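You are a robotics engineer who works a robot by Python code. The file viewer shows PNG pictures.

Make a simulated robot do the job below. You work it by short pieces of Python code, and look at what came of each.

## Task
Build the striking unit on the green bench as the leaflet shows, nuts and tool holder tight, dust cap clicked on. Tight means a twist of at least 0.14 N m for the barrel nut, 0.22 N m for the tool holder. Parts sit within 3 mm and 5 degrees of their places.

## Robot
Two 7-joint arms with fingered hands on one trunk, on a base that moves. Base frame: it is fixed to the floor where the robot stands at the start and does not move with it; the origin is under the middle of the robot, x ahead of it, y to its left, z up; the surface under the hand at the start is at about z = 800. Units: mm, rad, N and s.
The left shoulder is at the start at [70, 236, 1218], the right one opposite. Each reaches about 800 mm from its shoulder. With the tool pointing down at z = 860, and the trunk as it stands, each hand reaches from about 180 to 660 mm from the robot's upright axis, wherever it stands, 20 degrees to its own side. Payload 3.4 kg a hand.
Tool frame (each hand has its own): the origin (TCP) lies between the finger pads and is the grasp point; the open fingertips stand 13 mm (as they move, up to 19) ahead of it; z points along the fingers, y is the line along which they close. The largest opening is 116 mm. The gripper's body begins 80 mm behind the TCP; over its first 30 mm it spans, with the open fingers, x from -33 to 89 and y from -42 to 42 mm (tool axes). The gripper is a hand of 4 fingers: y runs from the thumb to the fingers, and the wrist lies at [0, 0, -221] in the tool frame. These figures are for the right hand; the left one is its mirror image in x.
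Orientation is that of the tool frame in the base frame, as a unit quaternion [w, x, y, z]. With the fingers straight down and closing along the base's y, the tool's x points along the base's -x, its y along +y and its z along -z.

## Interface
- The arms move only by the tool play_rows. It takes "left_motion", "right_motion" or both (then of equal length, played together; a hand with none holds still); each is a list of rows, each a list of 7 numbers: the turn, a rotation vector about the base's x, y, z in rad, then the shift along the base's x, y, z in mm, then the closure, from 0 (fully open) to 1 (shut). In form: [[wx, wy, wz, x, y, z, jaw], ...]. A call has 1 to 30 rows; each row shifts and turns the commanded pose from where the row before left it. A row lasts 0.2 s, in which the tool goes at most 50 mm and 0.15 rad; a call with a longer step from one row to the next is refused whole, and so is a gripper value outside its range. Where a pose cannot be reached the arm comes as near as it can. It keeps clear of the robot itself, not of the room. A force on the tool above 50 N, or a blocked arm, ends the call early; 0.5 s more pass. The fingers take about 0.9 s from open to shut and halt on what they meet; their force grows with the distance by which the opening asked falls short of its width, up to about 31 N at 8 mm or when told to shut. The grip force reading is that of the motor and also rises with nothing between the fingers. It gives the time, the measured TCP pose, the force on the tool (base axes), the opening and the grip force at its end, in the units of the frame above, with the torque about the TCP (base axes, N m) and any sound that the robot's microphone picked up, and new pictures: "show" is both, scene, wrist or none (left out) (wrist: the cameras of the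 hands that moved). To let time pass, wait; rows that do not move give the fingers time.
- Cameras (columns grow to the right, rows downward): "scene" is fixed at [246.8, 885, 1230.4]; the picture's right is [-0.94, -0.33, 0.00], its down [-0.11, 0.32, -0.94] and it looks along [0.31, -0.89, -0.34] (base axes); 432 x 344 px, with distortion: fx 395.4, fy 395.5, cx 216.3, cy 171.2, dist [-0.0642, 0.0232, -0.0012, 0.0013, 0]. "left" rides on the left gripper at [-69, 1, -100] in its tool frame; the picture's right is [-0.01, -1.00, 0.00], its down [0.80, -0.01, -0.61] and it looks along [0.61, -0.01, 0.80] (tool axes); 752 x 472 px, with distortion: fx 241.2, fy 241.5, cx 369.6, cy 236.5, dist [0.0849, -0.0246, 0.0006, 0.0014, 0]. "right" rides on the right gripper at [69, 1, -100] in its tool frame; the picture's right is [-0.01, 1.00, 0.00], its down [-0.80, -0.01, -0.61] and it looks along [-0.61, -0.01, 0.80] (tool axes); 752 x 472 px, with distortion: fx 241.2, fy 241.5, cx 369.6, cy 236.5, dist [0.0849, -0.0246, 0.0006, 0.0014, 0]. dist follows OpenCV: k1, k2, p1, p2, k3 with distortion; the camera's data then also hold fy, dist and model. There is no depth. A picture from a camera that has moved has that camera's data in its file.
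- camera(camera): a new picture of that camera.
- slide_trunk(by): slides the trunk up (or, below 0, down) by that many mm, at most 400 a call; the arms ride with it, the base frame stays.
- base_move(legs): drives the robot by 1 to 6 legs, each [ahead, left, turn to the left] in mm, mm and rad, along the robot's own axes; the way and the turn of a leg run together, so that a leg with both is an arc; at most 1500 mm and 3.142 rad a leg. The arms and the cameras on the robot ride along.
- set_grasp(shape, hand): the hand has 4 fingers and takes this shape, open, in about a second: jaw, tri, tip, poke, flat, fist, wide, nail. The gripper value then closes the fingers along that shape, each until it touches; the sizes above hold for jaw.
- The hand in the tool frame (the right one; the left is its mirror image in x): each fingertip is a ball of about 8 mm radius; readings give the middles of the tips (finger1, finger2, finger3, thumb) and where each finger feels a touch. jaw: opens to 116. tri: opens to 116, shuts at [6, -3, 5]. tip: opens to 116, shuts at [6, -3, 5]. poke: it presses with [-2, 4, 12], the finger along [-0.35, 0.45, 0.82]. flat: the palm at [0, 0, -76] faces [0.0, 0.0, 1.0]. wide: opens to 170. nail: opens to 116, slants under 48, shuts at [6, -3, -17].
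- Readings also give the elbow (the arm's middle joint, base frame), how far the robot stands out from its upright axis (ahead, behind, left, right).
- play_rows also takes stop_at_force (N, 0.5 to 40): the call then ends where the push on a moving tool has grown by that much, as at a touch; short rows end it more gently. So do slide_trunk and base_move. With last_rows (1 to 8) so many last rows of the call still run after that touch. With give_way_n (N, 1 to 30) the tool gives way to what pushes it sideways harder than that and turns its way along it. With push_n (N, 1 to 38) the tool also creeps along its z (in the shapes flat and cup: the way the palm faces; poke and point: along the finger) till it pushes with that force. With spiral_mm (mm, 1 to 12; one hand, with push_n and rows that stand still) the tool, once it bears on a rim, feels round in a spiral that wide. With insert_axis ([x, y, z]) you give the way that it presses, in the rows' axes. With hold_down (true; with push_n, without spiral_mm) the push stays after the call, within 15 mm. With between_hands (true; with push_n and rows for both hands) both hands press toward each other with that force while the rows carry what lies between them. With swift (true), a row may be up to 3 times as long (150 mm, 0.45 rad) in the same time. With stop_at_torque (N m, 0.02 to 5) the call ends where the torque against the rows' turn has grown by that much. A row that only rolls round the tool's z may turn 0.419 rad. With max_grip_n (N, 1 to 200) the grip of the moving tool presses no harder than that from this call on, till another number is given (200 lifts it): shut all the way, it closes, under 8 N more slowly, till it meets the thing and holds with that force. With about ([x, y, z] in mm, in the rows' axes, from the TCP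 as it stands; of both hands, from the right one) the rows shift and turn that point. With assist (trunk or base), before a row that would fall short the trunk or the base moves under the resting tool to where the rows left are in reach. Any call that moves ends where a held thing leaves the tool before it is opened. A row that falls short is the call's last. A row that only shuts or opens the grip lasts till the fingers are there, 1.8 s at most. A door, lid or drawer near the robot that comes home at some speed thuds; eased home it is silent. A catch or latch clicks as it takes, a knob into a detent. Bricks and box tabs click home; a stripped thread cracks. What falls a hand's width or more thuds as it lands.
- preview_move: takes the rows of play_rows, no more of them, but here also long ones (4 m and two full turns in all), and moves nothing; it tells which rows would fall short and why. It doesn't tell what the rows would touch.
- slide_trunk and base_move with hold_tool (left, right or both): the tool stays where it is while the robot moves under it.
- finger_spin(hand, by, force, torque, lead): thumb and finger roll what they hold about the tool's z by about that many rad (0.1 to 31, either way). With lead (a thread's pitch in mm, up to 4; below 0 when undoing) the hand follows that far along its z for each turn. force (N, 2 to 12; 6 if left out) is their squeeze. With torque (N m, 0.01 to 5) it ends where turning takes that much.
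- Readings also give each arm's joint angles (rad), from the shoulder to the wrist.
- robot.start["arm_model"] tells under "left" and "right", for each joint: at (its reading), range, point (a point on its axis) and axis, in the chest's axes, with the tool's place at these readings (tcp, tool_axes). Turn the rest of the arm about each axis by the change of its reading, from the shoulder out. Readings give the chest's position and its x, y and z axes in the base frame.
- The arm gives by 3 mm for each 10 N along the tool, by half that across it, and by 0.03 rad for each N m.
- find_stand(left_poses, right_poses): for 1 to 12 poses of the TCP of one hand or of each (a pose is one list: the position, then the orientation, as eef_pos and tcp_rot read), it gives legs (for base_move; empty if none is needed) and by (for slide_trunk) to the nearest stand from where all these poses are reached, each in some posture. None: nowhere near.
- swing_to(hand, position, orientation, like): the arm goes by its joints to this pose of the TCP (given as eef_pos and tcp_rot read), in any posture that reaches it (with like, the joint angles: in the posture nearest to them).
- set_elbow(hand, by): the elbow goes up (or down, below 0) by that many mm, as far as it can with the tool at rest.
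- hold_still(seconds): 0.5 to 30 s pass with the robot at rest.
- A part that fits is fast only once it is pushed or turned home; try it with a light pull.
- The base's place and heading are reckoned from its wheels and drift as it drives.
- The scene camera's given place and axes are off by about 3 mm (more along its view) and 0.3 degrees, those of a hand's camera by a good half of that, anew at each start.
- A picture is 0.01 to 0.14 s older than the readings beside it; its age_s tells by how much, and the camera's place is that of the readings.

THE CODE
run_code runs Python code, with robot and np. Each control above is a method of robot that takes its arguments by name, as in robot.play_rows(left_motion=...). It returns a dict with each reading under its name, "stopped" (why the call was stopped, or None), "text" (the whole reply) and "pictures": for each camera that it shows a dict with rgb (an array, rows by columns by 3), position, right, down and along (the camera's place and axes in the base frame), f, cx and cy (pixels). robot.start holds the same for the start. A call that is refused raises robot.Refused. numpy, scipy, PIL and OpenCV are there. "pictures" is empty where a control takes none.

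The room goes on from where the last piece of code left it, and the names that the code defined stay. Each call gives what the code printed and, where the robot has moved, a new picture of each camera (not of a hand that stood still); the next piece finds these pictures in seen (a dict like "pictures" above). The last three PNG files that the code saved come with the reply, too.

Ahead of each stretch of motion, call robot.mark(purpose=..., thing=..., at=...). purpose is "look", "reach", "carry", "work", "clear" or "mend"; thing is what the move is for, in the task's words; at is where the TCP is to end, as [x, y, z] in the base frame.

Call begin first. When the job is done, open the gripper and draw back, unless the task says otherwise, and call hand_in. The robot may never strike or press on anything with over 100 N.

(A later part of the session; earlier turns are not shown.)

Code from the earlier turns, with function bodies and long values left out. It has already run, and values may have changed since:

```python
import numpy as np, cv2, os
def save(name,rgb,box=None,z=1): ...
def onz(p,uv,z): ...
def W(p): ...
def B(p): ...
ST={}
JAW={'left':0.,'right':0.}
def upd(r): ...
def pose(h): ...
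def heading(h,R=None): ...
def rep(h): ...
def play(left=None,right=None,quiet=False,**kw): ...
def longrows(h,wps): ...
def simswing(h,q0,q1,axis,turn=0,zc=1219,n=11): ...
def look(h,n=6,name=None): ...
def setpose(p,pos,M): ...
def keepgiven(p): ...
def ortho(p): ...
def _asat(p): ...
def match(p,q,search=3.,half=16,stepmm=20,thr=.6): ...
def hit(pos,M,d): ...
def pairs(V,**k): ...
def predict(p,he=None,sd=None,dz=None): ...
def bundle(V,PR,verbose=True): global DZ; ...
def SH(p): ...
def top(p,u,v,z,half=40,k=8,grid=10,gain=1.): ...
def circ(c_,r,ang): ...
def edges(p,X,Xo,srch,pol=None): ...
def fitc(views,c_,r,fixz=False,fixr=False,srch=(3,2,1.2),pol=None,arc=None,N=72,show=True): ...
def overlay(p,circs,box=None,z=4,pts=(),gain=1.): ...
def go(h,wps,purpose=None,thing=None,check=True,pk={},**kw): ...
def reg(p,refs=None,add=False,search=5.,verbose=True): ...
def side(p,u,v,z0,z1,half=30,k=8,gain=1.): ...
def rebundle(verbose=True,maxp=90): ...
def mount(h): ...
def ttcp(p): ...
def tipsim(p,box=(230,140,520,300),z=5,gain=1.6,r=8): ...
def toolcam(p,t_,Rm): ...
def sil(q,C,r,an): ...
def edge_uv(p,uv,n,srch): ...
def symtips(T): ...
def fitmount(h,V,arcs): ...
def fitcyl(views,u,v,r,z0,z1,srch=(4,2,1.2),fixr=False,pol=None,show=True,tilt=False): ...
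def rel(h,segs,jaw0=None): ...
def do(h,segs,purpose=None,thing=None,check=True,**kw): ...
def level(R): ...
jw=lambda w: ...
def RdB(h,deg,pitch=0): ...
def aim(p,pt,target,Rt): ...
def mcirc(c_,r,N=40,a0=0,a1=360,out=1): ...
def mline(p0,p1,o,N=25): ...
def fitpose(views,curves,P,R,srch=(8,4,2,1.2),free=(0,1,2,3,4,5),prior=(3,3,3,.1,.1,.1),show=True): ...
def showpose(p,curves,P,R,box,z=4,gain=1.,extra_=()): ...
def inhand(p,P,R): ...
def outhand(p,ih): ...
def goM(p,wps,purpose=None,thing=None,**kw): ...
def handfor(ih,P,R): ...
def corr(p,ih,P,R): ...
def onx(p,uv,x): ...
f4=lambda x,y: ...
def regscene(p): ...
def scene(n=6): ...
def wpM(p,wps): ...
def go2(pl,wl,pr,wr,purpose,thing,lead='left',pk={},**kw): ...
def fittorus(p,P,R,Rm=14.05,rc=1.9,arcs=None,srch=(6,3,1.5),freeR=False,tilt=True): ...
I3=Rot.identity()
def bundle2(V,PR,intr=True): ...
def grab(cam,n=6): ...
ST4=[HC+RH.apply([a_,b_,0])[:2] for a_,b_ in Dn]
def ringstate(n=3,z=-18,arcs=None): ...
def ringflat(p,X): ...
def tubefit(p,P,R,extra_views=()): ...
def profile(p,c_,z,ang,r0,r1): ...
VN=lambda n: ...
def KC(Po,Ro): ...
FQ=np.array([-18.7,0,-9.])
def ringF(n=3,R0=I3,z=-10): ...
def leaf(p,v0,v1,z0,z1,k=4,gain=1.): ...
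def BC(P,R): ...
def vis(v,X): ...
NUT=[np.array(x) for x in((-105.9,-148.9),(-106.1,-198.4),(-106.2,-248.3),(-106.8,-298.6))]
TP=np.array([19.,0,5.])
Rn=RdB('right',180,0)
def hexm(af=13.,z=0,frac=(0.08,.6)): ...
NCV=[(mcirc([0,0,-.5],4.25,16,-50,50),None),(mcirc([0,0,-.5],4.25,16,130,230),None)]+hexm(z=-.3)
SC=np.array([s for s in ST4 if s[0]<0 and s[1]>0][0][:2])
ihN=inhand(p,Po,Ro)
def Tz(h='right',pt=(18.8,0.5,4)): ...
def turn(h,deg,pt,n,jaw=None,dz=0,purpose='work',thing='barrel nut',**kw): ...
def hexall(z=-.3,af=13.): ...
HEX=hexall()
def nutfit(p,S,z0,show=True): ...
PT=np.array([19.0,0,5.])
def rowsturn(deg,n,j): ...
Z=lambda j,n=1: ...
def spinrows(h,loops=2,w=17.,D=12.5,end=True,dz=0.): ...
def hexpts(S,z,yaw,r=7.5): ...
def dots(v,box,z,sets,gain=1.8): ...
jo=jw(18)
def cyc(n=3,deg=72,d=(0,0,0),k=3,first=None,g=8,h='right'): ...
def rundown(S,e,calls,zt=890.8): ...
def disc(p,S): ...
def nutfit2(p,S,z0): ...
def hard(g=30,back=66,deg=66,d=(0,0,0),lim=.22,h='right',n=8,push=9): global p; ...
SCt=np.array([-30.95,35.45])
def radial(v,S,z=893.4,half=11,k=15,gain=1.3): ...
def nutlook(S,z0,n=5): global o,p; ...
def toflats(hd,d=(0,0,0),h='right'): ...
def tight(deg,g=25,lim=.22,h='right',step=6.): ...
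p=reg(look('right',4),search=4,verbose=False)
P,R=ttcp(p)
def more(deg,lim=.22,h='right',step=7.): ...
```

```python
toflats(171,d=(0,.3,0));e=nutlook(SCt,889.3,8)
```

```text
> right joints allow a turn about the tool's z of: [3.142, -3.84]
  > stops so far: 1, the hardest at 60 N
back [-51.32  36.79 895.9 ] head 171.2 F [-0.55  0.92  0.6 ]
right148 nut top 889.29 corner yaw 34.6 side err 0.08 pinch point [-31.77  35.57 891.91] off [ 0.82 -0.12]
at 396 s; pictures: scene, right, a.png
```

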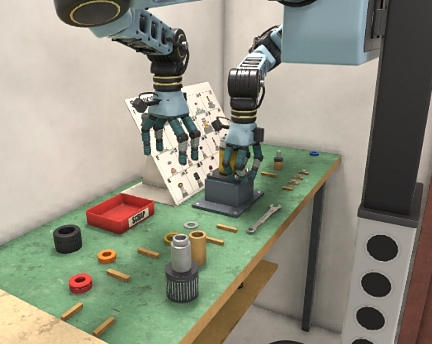

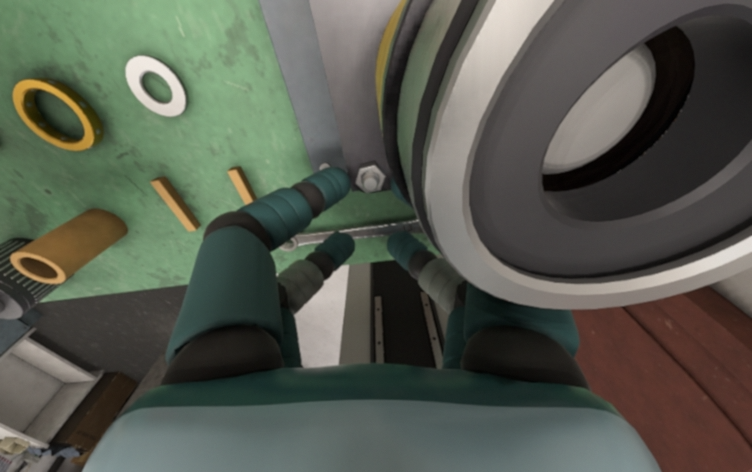

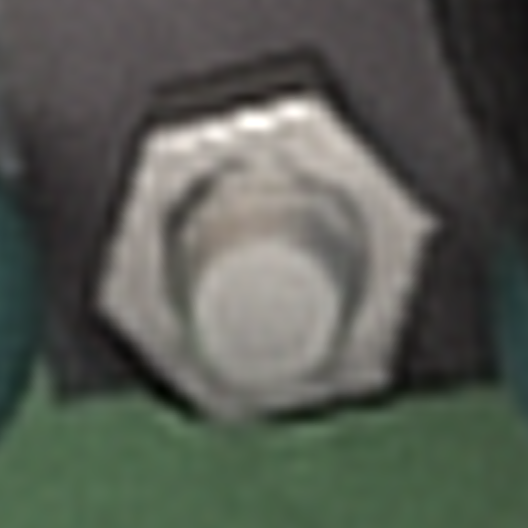

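```python
if toflats(155,d=(.6,0,-.8)):
    t=tight(8,g=31,lim=.3)
    for k in range(3):
        t2=more(7,lim=.3)
        if t2>.22 or t2<t-.04 or ST['stopped']: break
        t=t2
```

```text
> right joints allow a turn about the tool's z of: [2.793, -4.014]
  > stops so far: 1, the hardest at 60 N
back [-50.16  42.15 893.7 ] head 155.1 F [-0.66 -0.92  0.8 ]
right B [-48.54  45.35 894.8 ] head 147.2 z [0.001, -0.004, -1.0] w 0.9 g 13.9 F [-0.83 -1.75  5.3 ] T [-0.038, -0.077, 0.0] 
   q [0.899, 0.279, -1.765, 1.967, -2.316, 1.511, 0.784] elbow [ -10.2 -256.3 1155.3] t 399.8 stop: None
  > right_touch: [[16.1, 6.1, 11.9], -, -, [19.4, -6.9, 11.3]]
  > right joints allow a turn about the tool's z of: [2.618, -4.189]
  > stops so far: 1, the hardest at 60 N
[[18.5, 6.0, 3.5], [-19.1, 3.9, 4.8], [-19.0, -5.7, 5.2], [19.2, -7.2, 2.0]] Tz 0.037
right B [-47.27  46.26 896.9 ] head 140.0 z [0.004, -0.001, -1.0] w 0.8 g 28.1 F [-0.53 -1.71  4.4 ] T [-0.101, -0.067, -0.03] 
   q [0.873, 0.279, -1.744, 1.963, -2.335, 1.525, 0.89] elbow [ -12.29 -254.   1147.7 ] t 401.5 stop: None
  > right_touch: [[17.0, 6.5, 11.8], -, -, [17.9, -7.0, 11.3]]
  > right joints allow a turn about the tool's z of: [2.618, -4.363]
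  > stops so far: 1, the hardest at 60 N
[[18.5, 6.0, 3.5], [-19.1, 3.9, 4.8], [-19.2, -5.4, 4.3], [19.2, -7.2, 2.0]] Tz 0.001
right B [-45.26  48.21 895.4 ] head 132.9 z [0.002, -0.001, -1.0] w 0.8 g 30.8 F [-2.96 -0.48  2.5 ] T [-0.097, 0.096, -0.04] 
   q [0.848, 0.279, -1.717, 1.955, -2.347, 1.541, 0.995] elbow [ -16.25 -253.93 1146.  ] t 402.6 stop: None
  > right_touch: [[17.0, 5.8, 12.6], -, -, [17.6, -6.8, 11.4]]
  > right joints allow a turn about the tool's z of: [2.443, -4.363]
  > stops so far: 1, the hardest at 60 N
[[18.5, 6.0, 3.5], [-19.1, 3.9, 4.8], [-19.2, -5.4, 4.3], [19.6, -6.0, 2.0]] Tz 0.007
right B [-44.48  49.65 895.  ] head 126.3 z [0.001, -0.003, -1.0] w 0.8 g 31.5 F [-2.05 -1.75  4.  ] T [-0.036, 0.035, -0.01] 
   q [0.826, 0.274, -1.693, 1.944, -2.358, 1.559, 1.091] elbow [ -21.11 -252.08 1142.3 ] t 403.7 stop: None
  > right_touch: [[17.0, 6.7, 12.9], -, -, [17.6, -6.9, 10.5]]
  > right joints allow a turn about the tool's z of: [2.269, -4.538]
  > stops so far: 1, the hardest at 60 N
[[18.5, 6.0, 3.5], [-19.1, 3.9, 4.8], [-19.2, -5.4, 4.3], [19.6, -6.0, 2.0]] Tz 0.041
at 404 s; pictures: scene, right
```

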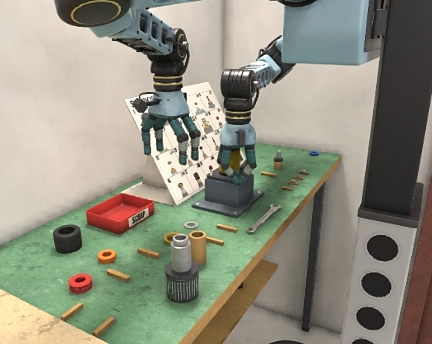

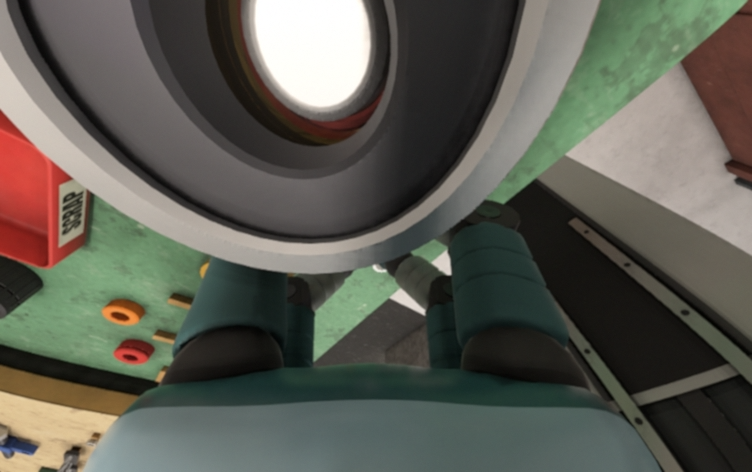

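```python
t=more(24,lim=.25)
p=reg(look('right',6),search=4,verbose=False);P,R=ttcp(p);print(P+R.apply(PT))
hd=heading('right')
save('b.png',dots(p,(345,150,400,205),16,[(hexpts(SCt,889,34.6),(255,0,255)),(hexpts(SCt,889,hd),(255,255,0))],gain=2.4))
```

```text
right B [-37.2   51.02 900.2 ] head 101.6 z [0.003, -0.009, -1.0] w 0.8 g 30.8 F [-5.59 -6.17 17.3 ] T [-0.404, 0.056, -0.08] 
   q [0.745, 0.267, -1.6, 1.925, -2.405, 1.623, 1.447] elbow [ -32.14 -252.75 1130.9 ] t 405.6 stop: None
  > right_touch: [[18.4, 1.9, 7.6], -, -, [17.4, -2.8, 6.4]]
  > right joints allow a turn about the tool's z of: [1.92, -4.887]
  > stops so far: 1, the hardest at 60 N
[[19.1, 3.2, 2.8], [-19.8, 5.1, 5.9], [-19.7, 3.0, -1.0], [18.1, -4.8, 1.8]] Tz 0.048
[-31.57  34.87 895.87]
box (345, 150, 400, 205) z 16
at 406 s; pictures: scene, right, b.png
```

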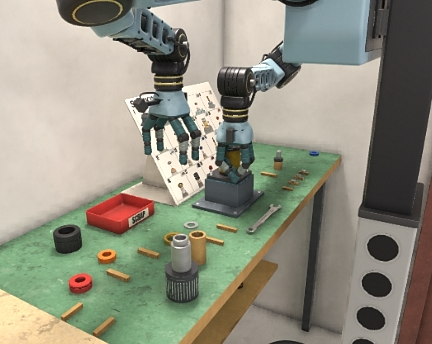

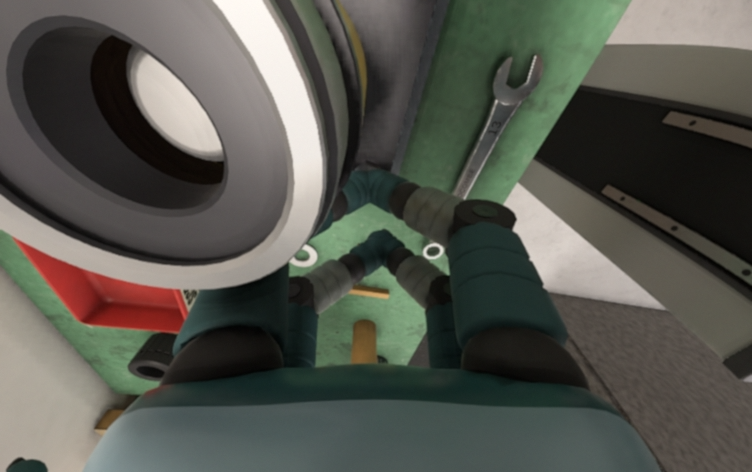

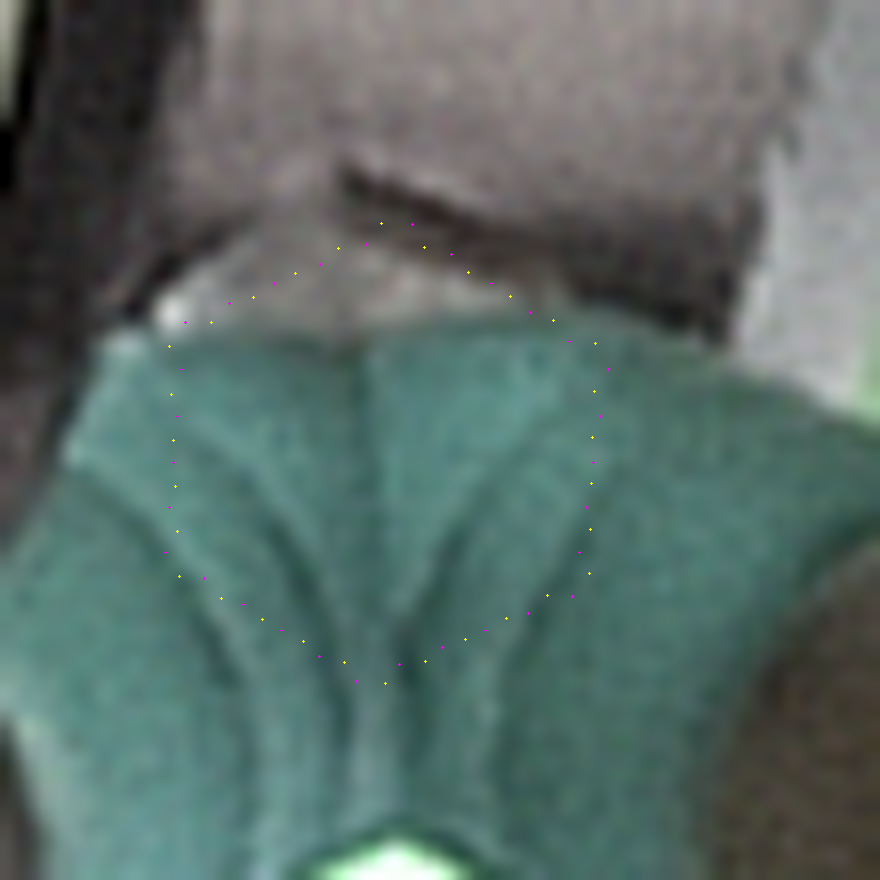

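```python
r=play(right=Z(jo)+Z(jo,2),max_grip_n=10);print(ST['right_fingertips']);e=nutlook(SCt,889.,8)
```

```text
right B [-37.97  52.01 899.4 ] head 101.6 z [-0.005, -0.014, -1.0] w 16.6 g 0.1 F [-0.78 -0.83  0.5 ] T [-0.018, 0.048, -0.01] 
   q [0.745, 0.265, -1.6, 1.927, -2.402, 1.632, 1.452] elbow [ -31.97 -251.91 1127.8 ] t 408.2 stop: None
  > right joints allow a turn about the tool's z of: [1.92, -4.887]
  > stops so far: 1, the hardest at 60 N
[[18.0, 17.2, 4.3], [-19.3, 16.7, 5.2], [-19.0, -17.0, 3.7], [17.4, -15.8, 5.6]]
right150 nut top 889.69 corner yaw 50.5 side err 0.11 pinch point [-31.12  35.22 895.96] off [0.17 0.23]
at 408 s; pictures: scene, right, a.png
```

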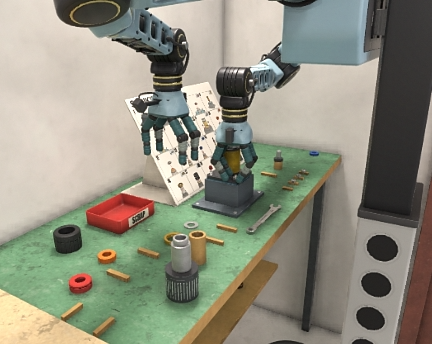

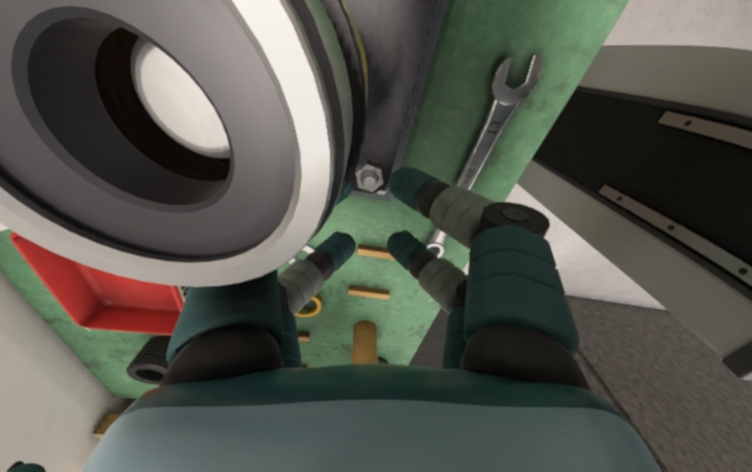

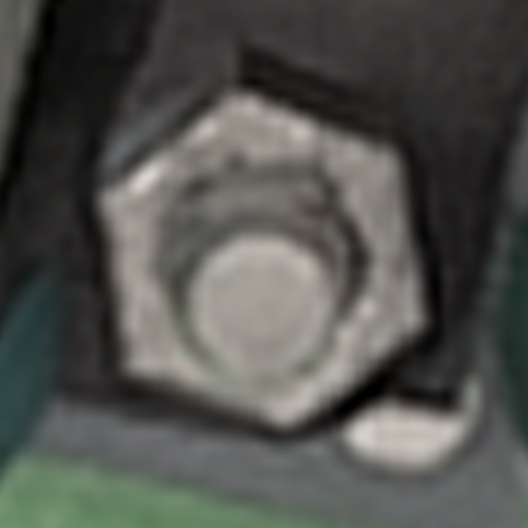

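```python
def tonut(i,via):
    global p
    Pn=np.r_[NUT[i],829.]-Rn.apply(TP)
    r=goM(p,via+[(Pn+[2,3,22],Rn,jw(24)),(Pn,Rn,jw(24))],'reach','barrel nut',pk=dict(smooth=14.))
    if r is None: return False
    do('right',[((0,0,0),None,None,1)],quiet=True)
    p=reg(look('right',4),search=8);x=fitc([p],np.r_[NUT[i],816.45],4.25,srch=(2.5,1.2),fixz=True);NUT[i]=x[:2].copy();P,R=ttcp(p);print(P+R.apply(TP))
    save('a.png',overlay(p,[(*NUT[i],816.5,4.25)],(300,130,450,280),6,gain=1.4));return True
ok=tonut(1,[((-44,58,915),RdB('right',108),jw(22)),((-92,35,918),RdB('right',138)),((-98,-70,905),RdB('right',165))])
```

```text
right B [-126.42 -199.59  827.3 ] head -179.5 z [-0.013, 0.017, -1.0] w 23.3 g 0.1 F [0.49 0.08 0.6 ] T [-0.018, 0.048, 0.02] 
   q [0.888, 1.15, -2.185, 2.283, -2.766, 1.0, 0.038] elbow [-124.21 -444.87 1231.8 ] t 412.3 stop: None
  > right joints allow a turn about the tool's z of: [3.142, -3.142]
  > stops so far: 1, the hardest at 60 N
  > right joints allow a turn about the tool's z of: [3.142, -3.142]
  > stops so far: 1, the hardest at 60 N
right151 reg n 336 corr [3.42 2.08 1.04] [ 0.07  0.03 -0.32] med 0.18
c [-106.59 -198.15  816.45] dia 8.59 n 72 med 0.10
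[-106.12 -197.66  823.42]
box (300, 130, 450, 280) z 6
at 413 s; pictures: scene, right, a.png
```

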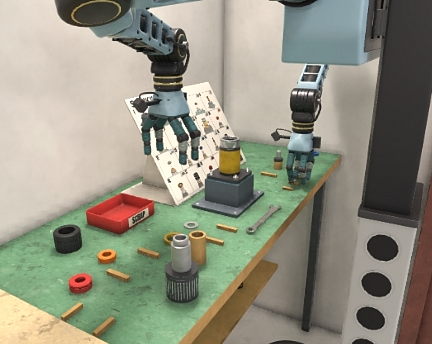

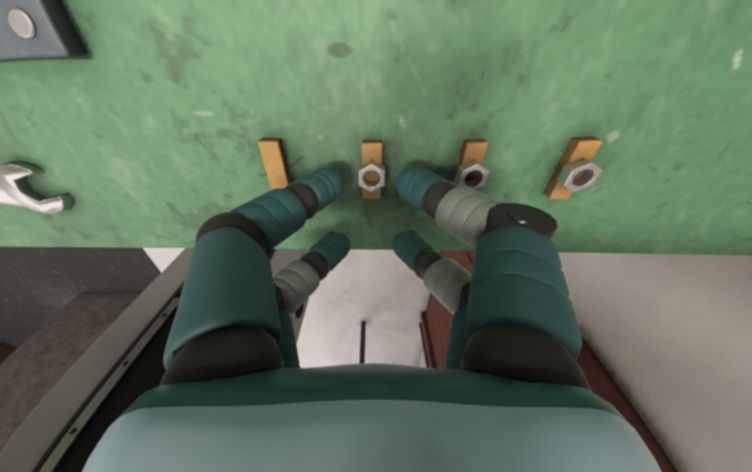

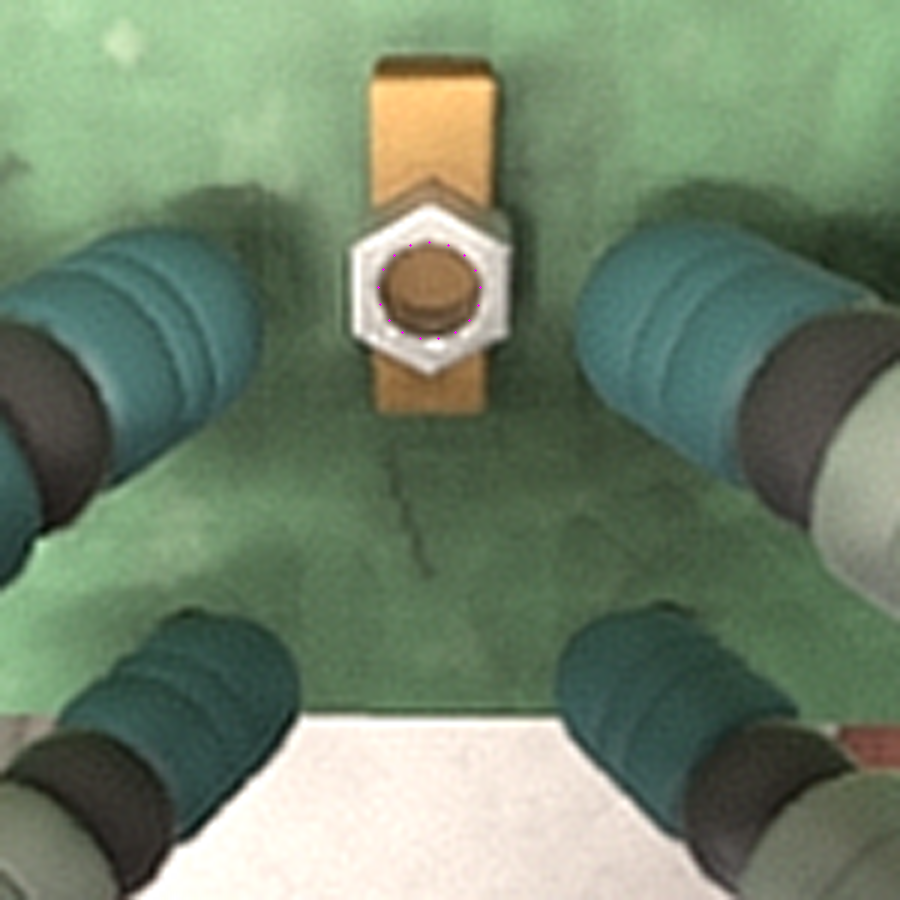

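```python
def picknut(i):
    global p,ihN
    d,w=aim(p,[18.8,0.2,5],np.r_[NUT[i],814.4],Rn)
    do('right',[(d,w,jw(20),3),((0,0,0),None,None,1)],'reach','barrel nut',quiet=True)
    p=reg(look('right',3),search=4,verbose=False);P,R=ttcp(p);e_=np.r_[NUT[i],814.4]-(P+R.apply([18.8,.2,5]));print('err',e_)
    if np.abs(e_).max()>2.5: return False
    segs=[(e_,None,None,1),((0,0,0),None,None,1)] if np.abs(e_).max()>.8 else []
    do('right',segs+[((0,0,0),None,1.,1),((0,0,0),None,None,1)],'reach','barrel nut',max_grip_n=14)
    p=reg(look('right',4),search=4,verbose=False);P,R=ttcp(p);print(P+R.apply(TP),ST['right_fingertips'])
    P0,R0n=fitpose([p],NCV,np.r_[NUT[i],817.],I3,srch=(3.5,2,1.2),free=(0,1,5));ihN=inhand(p,P0,R0n);print(ihN[0])
    save('a.png',showpose(p,NCV,P0,R0n,(335,145,415,215),10,gain=1.5));return True
ok=picknut(1)
```

```text
> right joints allow a turn about the tool's z of: [3.142, -3.316]
  > stops so far: 1, the hardest at 60 N
err [-0.21 -0.48 -0.73]
right B [-127.12 -199.6   818.2 ] head 180.0 z [-0.0, 0.002, -1.0] w 5.7 g 14.8 F [ 0.13 -0.79 -1.  ] T [0.025, 0.034, 0.01] 
   q [0.859, 1.115, -2.178, 2.251, -2.8, 1.011, 0.079] elbow [-118.34 -441.7  1223.6 ] t 415.1 stop: None
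  > right_touch: [[18.7, 6.4, 3.9], -, -, [18.2, -6.5, 3.7]]
  > right joints allow a turn about the tool's z of: [3.142, -3.316]
  > stops so far: 1, the hardest at 60 N
[-105.95 -196.81  814.72] [[19.5, 12.7, 4.7], [-19.2, 4.8, 3.8], [-18.8, -5.2, 3.9], [17.4, -11.6, 3.7]]
pose [-107.   -197.62  817.  ] rot deg [ 0.    0.   -0.05] n 67 med 0.10
[17.95  0.81  2.72]
box (335, 145, 415, 215) z 10
at 415 s; pictures: scene, right, a.png
```

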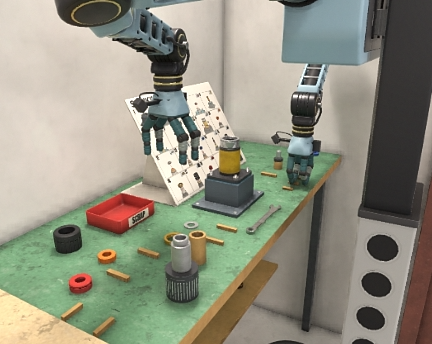

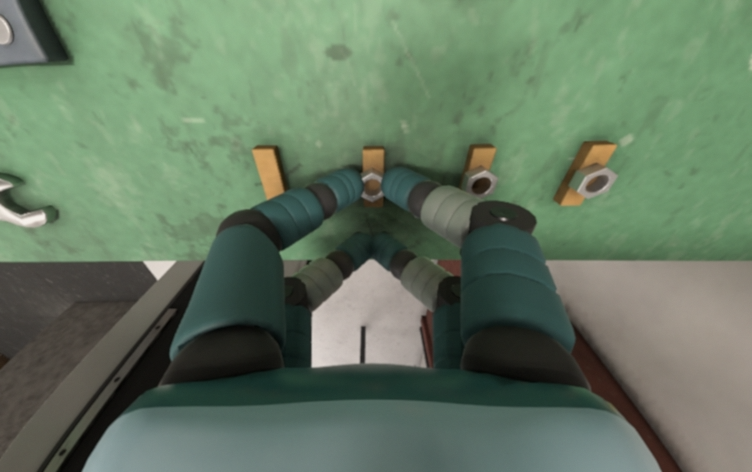

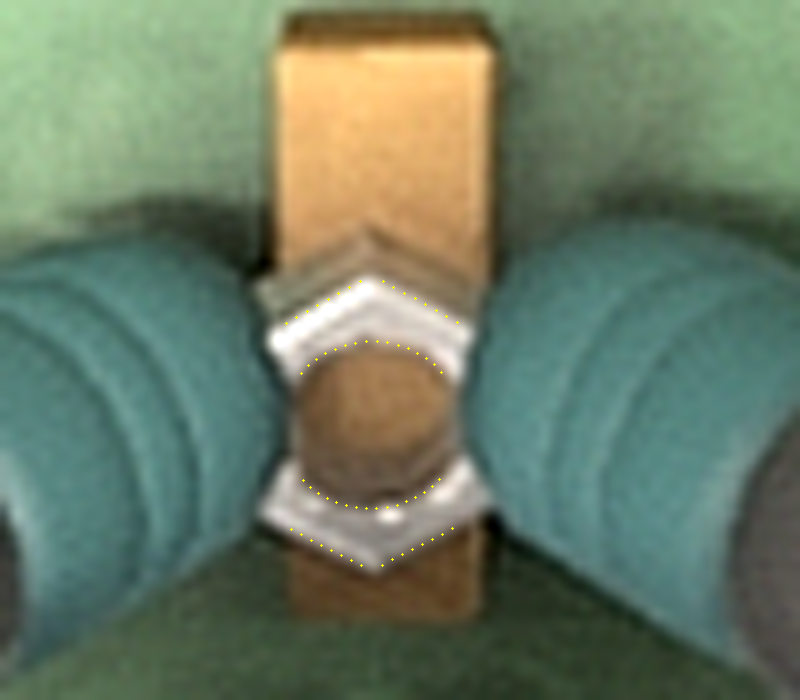

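```python
STUD={k:np.array([s for s in ST4 if np.sign(s[0])==a_ and np.sign(s[1])==b_][0][:2]) for k,(a_,b_) in dict(A=(1,-1),B=(1,1),C=(-1,1),D=(-1,-1)).items()}
DIR=dict(A=315,B=45,C=135,D=225)
def tostud(k,via):
    global p,ihN,Sx
    S=STUD[k];Rs_=RdB('right',DIR[k]+35,0);o_=np.radians(DIR[k]+10)
    Ph=np.r_[S+8*np.array([np.cos(o_),np.sin(o_)]),909.]-Rs_.apply(ihN[0]);P,R=ttcp(p)
    r=goM(p,[(P+[1,2,28],R)]+via+[(Ph,Rs_)],'carry','barrel nut',pk=dict(smooth=18.))
    if r is None: return False
    do('right',[((0,0,0),None,None,1)],quiet=True)
    p=reg(look('right',5),search=8);Po,Ro=fitpose([p],NCV,*outhand(p,ihN),srch=(3,2,1.2),free=(0,1,5));ihN=inhand(p,Po,Ro);print(ihN[0])
    Sx=fitc([p],np.r_[S,893.4],3.2,fixz=True,srch=(2,1.2))[:2];print('stud',Sx,'map',S)
    save('a.png',showpose(p,NCV,Po,Ro,(320,125,430,225),8,gain=1.5,extra_=[(*Sx,893.4,3.2)]));return True
ok=tostud('A',[((-72,-172,898),RdB('right',222)),((8,-138,915),RdB('right',288)),((66,-92,917),RdB('right',338))])
```

```text
right B [ -11.87 -146.16  909.1 ] head -86.7 z [0.0, 0.0, -1.0] w 0.0 g 7.8 F [-0.55 -1.    0.7 ] T [-0.005, -0.031, -0.01] 
   q [1.377, 0.937, -2.166, 2.302, -2.211, 1.126, -1.649] elbow [ -45.27 -411.16 1275.4 ] t 418.6 stop: stopped in row 16 (right hand): the held thing left the tool; the commanded pose is now the measured one
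  > right joints allow a turn about the tool's z of: [4.887, -1.571]
  > heard: thud
  > stops so far: 1, the hardest at 60 N
  > stopped in row 16 (right hand): the held thing left the tool; the commanded pose is now the measured one
  > right joints allow a turn about the tool's z of: [4.887, -1.571]
  > stops so far: 1, the hardest at 60 N
right154 reg n 423 corr [1.27 2.88 0.79] [-2.39 -0.57 -0.91] med 0.26
pose [  -9.22 -128.49  907.85] rot deg [ -0.03   0.06 101.57] n 23 med 0.26
[17.41  0.67  2.72]
Traceback (most recent call last):
  File "code180", line 13, in <module>
    ok=tostud('A',[((-72,-172,898),RdB('right',222)),((8,-138,915),RdB('right',288)),((66,-92,917),RdB('right',338))])
  File "code180", line 11, in tostud
    Sx=fitc([p],np.r_[S,893.4],3.2,fixz=True,srch=(2,1.2))[:2];print('stud',Sx,'map',S)
       ~~~~^^^^^^^^^^^^^^^^^^^^^^^^^^^^^^^^^^^^^^^^^^^^^^^
  File "code22", line 41, in fitc
    rr=least_squares(f,x[free],loss='cauchy',f_scale=.3);x[free]=rr.x
  File "code22", line 40, in f
    return np.concatenate([((proj(p,W(circ(z,z[3],an)))-e)*n).sum(1) for p,an,e,n in E if len(an)])
           ~~~~~~~~~~~~~~^^^^^^^^^^^^^^^^^^^^^^^^^^^^^^^^^^^^^^^^^^^^^^^^^^^^^^^^^^^^^^^^^^^^^^^^^^
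ValueError: need at least one array to concatenate
at 419 s; pictures: scene, right
```

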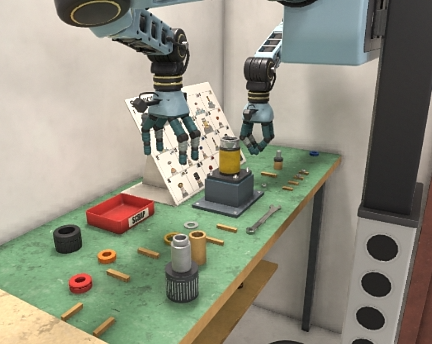

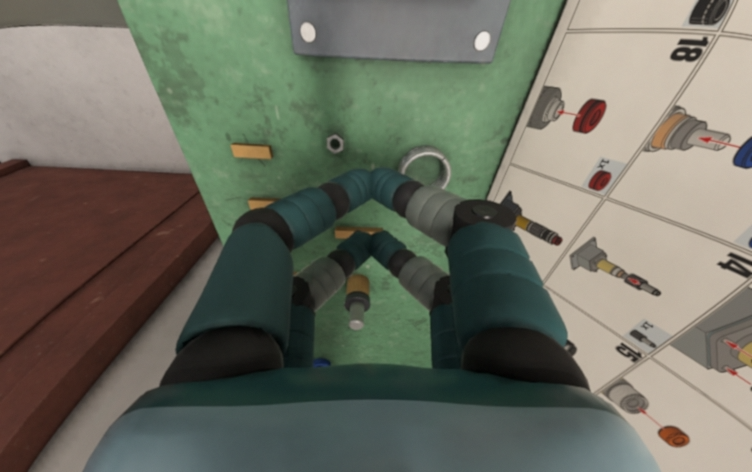

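```python
X=B(onz(p,np.array([335,143.5]),809.5));print(X)
p=reg(look('right',10),search=5)
x=fitc([p],np.r_[X[:2],809.2],4.25,fixz=True,srch=(2,1.2));NUT[1]=x[:2].copy()
_,_,yw,Pn_,Rn_=nutfit(p,NUT[1],810.,show=False);print(Pn_,yw)
save('a.png',np.hstack([top(p,*NUT[1],809.6,half=15,k=20,gain=1.4),top(p,-20,-160,809,half=100,k=3,grid=20,gain=1.4)]))
```

```text
[ -37.69 -138.39  809.5 ]
right155 reg n 421 corr [1.3  2.91 0.75] [-2.56 -0.4  -0.81] med 0.26
c [ -38.07 -138.71  809.2 ] dia 8.12 n 72 med 0.09
[ -38.04 -138.67  809.5 ] 25.558881509146058
at 419 s; pictures: a.png
```

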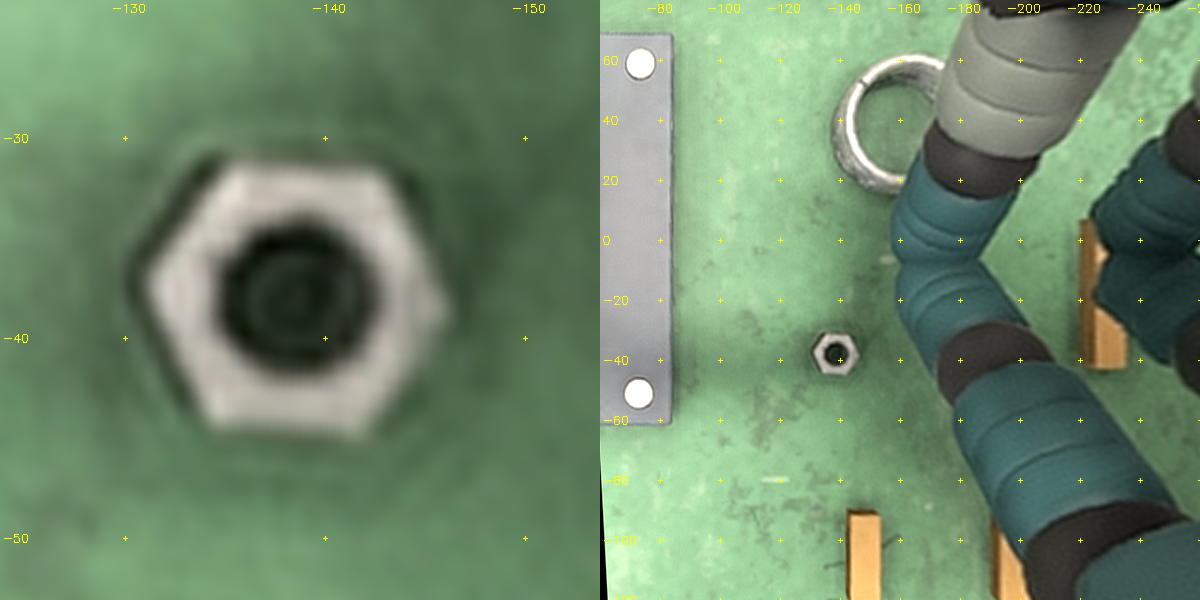

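```python
robot.mark(purpose='mend',thing='barrel nut',at=W(np.r_[NUT[1],800.]).tolist())
r=upd(robot.set_grasp(shape='nail',hand='right'));JAW['right']=0.
p=reg(look('right',3),search=5,verbose=False)
Rq=RdB('right',145.6,-3);Pq=np.r_[NUT[1],803+22.]-Rq.apply(FQ);print(Pq)
r=goM(p,[((-18,-150,880),RdB('right',205,-2),jw(40)),(Pq+[0,0,22],RdB('right',150,-3),jw(23)),(Pq,Rq,jw(23))],'mend','barrel nut',pk=dict(smooth=10.))
do('right',[((0,0,0),None,None,1)],quiet=True)
p=reg(look('right',5),search=8);P,R=ttcp(p);print('FQ',P+R.apply(FQ),ST['right_fingertips'])
_,_,yw,Pn_,Rn_=nutfit(p,NUT[1],810.,show=False);Pn_,Rn_=fitpose([p,VN('right155')],HEX,Pn_,Rn_,srch=(1.5,1.),free=(0,1,2,5))
save('a.png',showpose(p,HEX,Pn_,Rn_,(290,180,450,320),6,gain=1.5))
```

```text
[ -22.28 -149.53  816.99]
right B [ -25.15 -149.82  814.8 ] head 145.7 z [0.044, -0.03, -0.999] w 23.6 g 0.0 F [-0.84  0.17 -0.2 ] T [-0.008, -0.011, 0.01] 
   q [0.796, 0.895, -1.84, 2.056, -2.548, 1.154, 0.51] elbow [ -83.86 -401.79 1187.5 ] t 424.5 stop: None
  > right joints allow a turn about the tool's z of: [3.142, -4.014]
  > stops so far: 1, the hardest at 60 N
  > right joints allow a turn about the tool's z of: [3.142, -4.014]
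  > stops so far: 1, the hardest at 60 N
right157 reg n 206 corr [3.66 1.85 0.87] [-0.44 -0.3   0.48] med 0.37
FQ [ -39.35 -135.96  824.47] [[19.3, 19.4, -17.4], [-19.2, 20.1, -18.7], [-18.6, -18.7, -17.1], [19.0, -20.3, -18.0]]
pose [ -38.05 -138.67  809.61] rot deg [ 0.    0.   25.45] n 100 med 0.10
box (290, 180, 450, 320) z 6
at 425 s; pictures: scene, right, a.png
```

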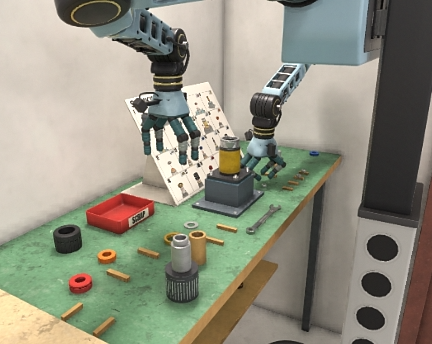

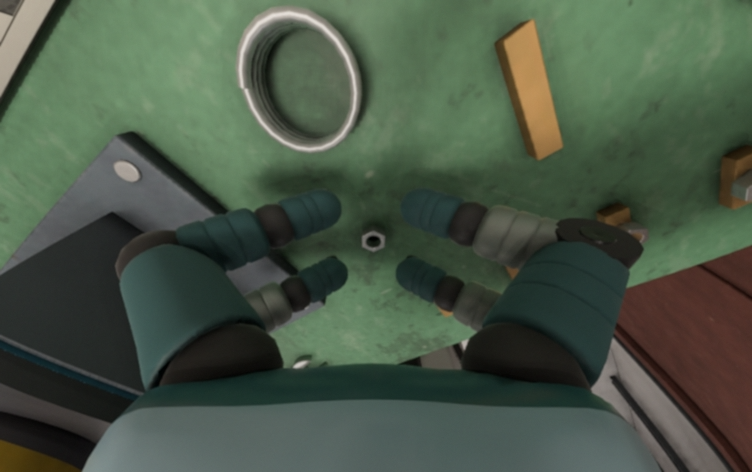

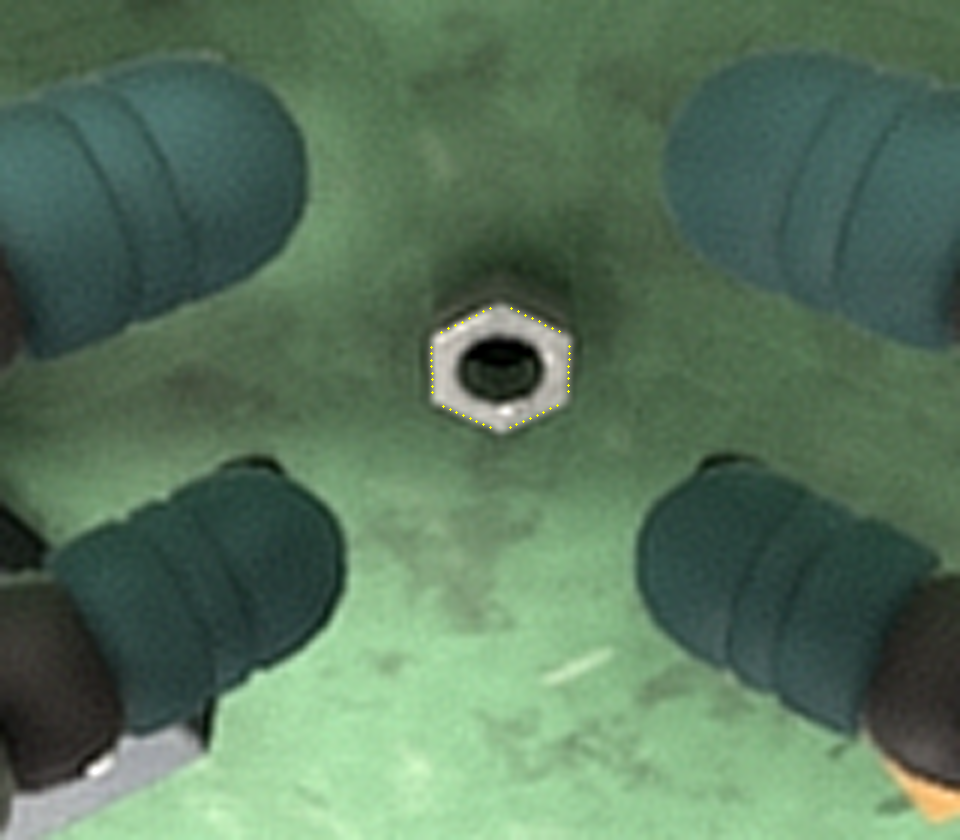

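```python
NUT[1]=Pn_[:2].copy();FQ=np.array([-18.9,0.3,-9.])
d,w=aim(p,FQ,np.r_[NUT[1],806.],Rq)
r=do('right',[(d,w,None,3),((0,0,0),None,None,2)],'mend','barrel nut',quiet=True)
p=reg(look('right',4),search=4,verbose=False);P,R=ttcp(p);e_=np.r_[NUT[1],806.]-(P+R.apply(FQ));print('err',e_)
r=do('right',[((e_[0],e_[1],0),None,None,1),((0,0,0),None,None,4)],'mend','barrel nut',push_n=4)
p=reg(look('right',4),search=4,verbose=False);P,R=ttcp(p);print('FQ',P+R.apply(FQ),'nut in tool',inhand(p,np.r_[NUT[1],806.3],I3)[0],ST['right_fingertips'])
if ST['right_wrist_force'][2]>2:
    r=do('right',[((0,0,0),None,1.,1),((0,0,0),None,None,2)],'mend','barrel nut',push_n=4,max_grip_n=7)
    p=reg(look('right',4),search=4,verbose=False);P,R=ttcp(p);print('FQ',P+R.apply(FQ),ST['right_fingertips'])
save('a.png',showpose(p,HEX,Pn_,Rn_,(320,215,425,305),9,gain=1.8))
```

```text
> right joints allow a turn about the tool's z of: [3.142, -4.014]
  > stops so far: 1, the hardest at 60 N
err [-0.08  0.09 -0.85]
right B [ -22.12 -151.05  792.9 ] head 145.7 z [0.043, -0.028, -0.999] w 23.4 g 0.0 F [ 0.75 -0.28  4.3 ] T [0.052, 0.12, 0.01] 
   q [0.764, 0.862, -1.843, 1.969, -2.564, 1.1, 0.497] elbow [ -82.83 -396.26 1178.8 ] t 427.2 stop: None
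  > right_touch: [-, [-22.4, 18.7, -8.9], [-23.8, -18.0, -8.8], -]
  > right joints allow a turn about the tool's z of: [3.142, -4.014]
  > stops so far: 1, the hardest at 60 N
FQ [ -37.47 -138.15  802.42] nut in tool [-18.88   1.06 -12.89] [[19.3, 19.4, -17.4], [-19.2, 20.1, -18.7], [-19.0, -18.8, -18.1], [19.0, -20.3, -18.0]]
right B [ -21.54 -151.47  791.7 ] head 145.7 z [0.041, -0.029, -0.999] w 1.8 g 5.2 F [0.61 0.61 3.3 ] T [0.017, 0.023, -0.03] 
   q [0.764, 0.86, -1.843, 1.967, -2.564, 1.098, 0.497] elbow [ -83.09 -396.5  1176.9 ] t 428.9 stop: None
  > right_touch: [-, [-18.9, 7.4, -14.7], [-18.4, -5.9, -15.0], -]
  > right joints allow a turn about the tool's z of: [3.142, -4.014]
  > stops so far: 1, the hardest at 60 N
FQ [ -37.4  -137.97  801.68] [[18.8, 6.7, -17.7], [-19.6, 12.6, -18.2], [-19.6, -12.2, -17.9], [18.7, -5.6, -17.8]]
box (320, 215, 425, 305) z 9
at 429 s; pictures: scene, right, a.png
```

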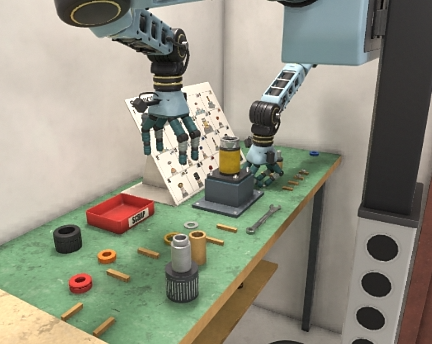

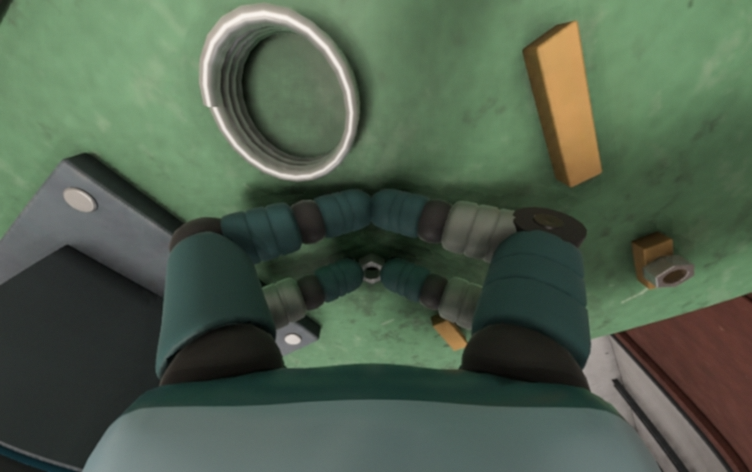

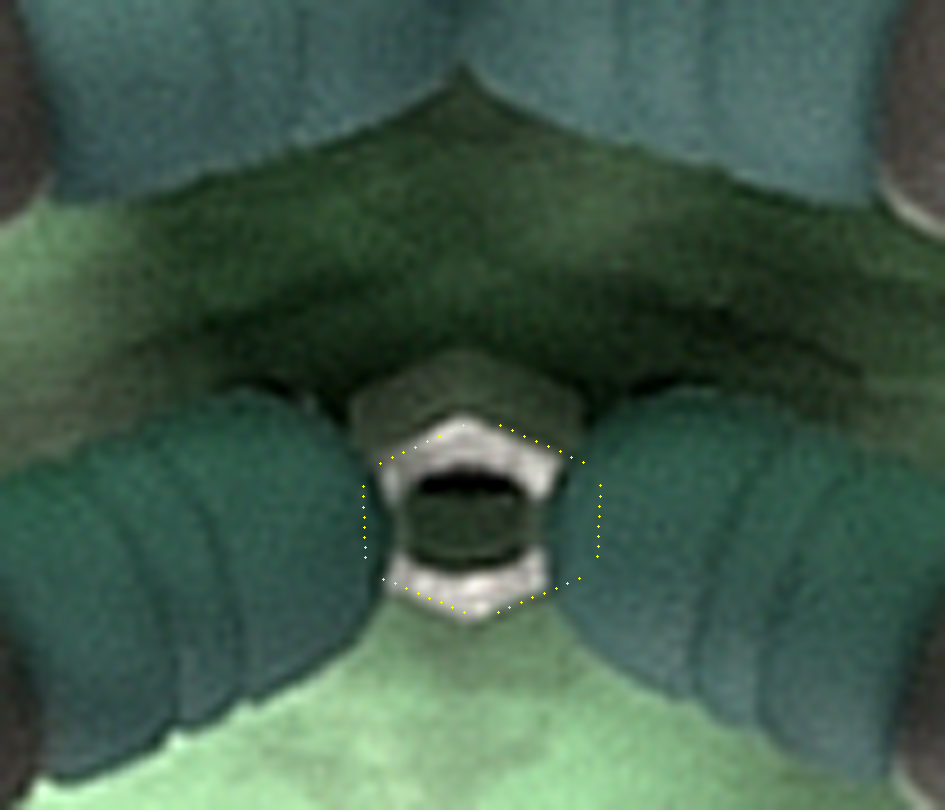

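```python
r=do('right',[((0,0,0),None,None,6)],'mend','barrel nut',push_n=2,max_grip_n=12)
p=reg(look('right',4),search=4,verbose=False);P,R=ttcp(p);print('FQ',P+R.apply(FQ),ST['right_fingertips'])
save('a.png',showpose(p,HEX,Pn_,Rn_,(320,215,425,305),9,gain=1.8))
```

```text
right B [ -21.61 -151.68  791.7 ] head 145.7 z [0.041, -0.029, -0.999] w 2.1 g 5.3 F [0.37 0.87 3.9 ] T [0.041, 0.057, -0.06] 
   q [0.764, 0.86, -1.843, 1.967, -2.564, 1.1, 0.497] elbow [ -83.09 -396.5  1176.9 ] t 430.4 stop: None
  > right_touch: [-, [-18.4, 6.9, -14.4], [-18.4, -5.9, -14.9], -]
  > right joints allow a turn about the tool's z of: [3.142, -4.014]
  > stops so far: 1, the hardest at 60 N
FQ [ -37.42 -138.17  801.89] [[18.9, 7.2, -18.6], [-19.6, 12.6, -18.2], [-19.6, -12.2, -17.9], [18.7, -5.6, -17.8]]
box (320, 215, 425, 305) z 9
at 430 s; pictures: scene, a.png
```

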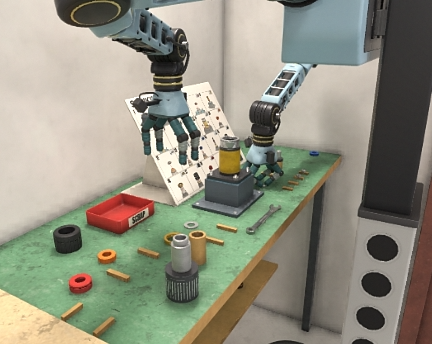

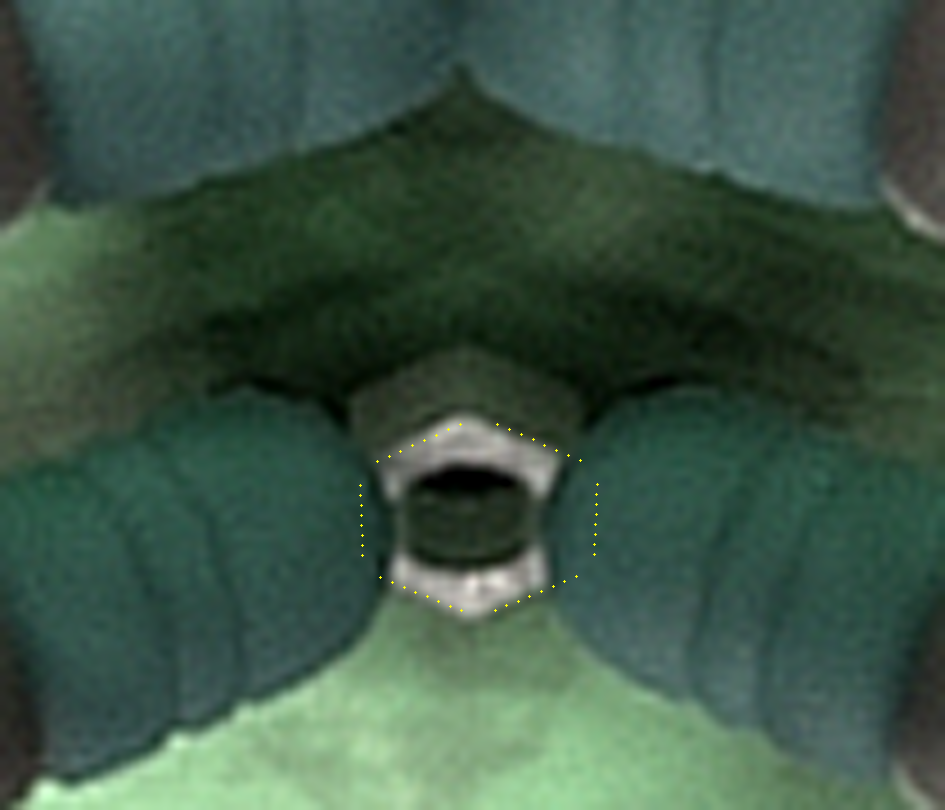

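```python
r=do('right',[((0,0,3),None,None,1),((0,0,4),None,None,1),((0,0,0),None,None,4)],'mend','barrel nut',max_grip_n=8)
p=reg(look('right',5),search=4,verbose=False);P,R=ttcp(p);print('FQ',P+R.apply(FQ),ST['right_fingertips'])
save('a.png',overlay(p,[],(320,215,425,305),9,gain=1.8))
```

```text
right B [ -24.28 -152.72  798.2 ] head 145.6 z [0.044, -0.032, -0.999] w 0.1 g 8.1 F [0.49 0.08 0.5 ] T [0.005, -0.03, 0.0] 
   q [0.77, 0.873, -1.841, 1.99, -2.562, 1.112, 0.497] elbow [ -85.7  -399.15 1179.3 ] t 431.6 stop: None
  > right_touch: [-, [-18.9, 7.1, -9.7], [-20.1, -5.8, -10.3], -]
  > right joints allow a turn about the tool's z of: [3.142, -4.014]
  > stops so far: 1, the hardest at 60 N
FQ [ -37.69 -139.    807.11] [[18.3, 5.4, -18.9], [-18.6, 10.3, -18.1], [-19.4, -9.9, -17.8], [18.9, -5.9, -19.0]]
box (320, 215, 425, 305) z 9
at 432 s; pictures: scene, right, a.png
```

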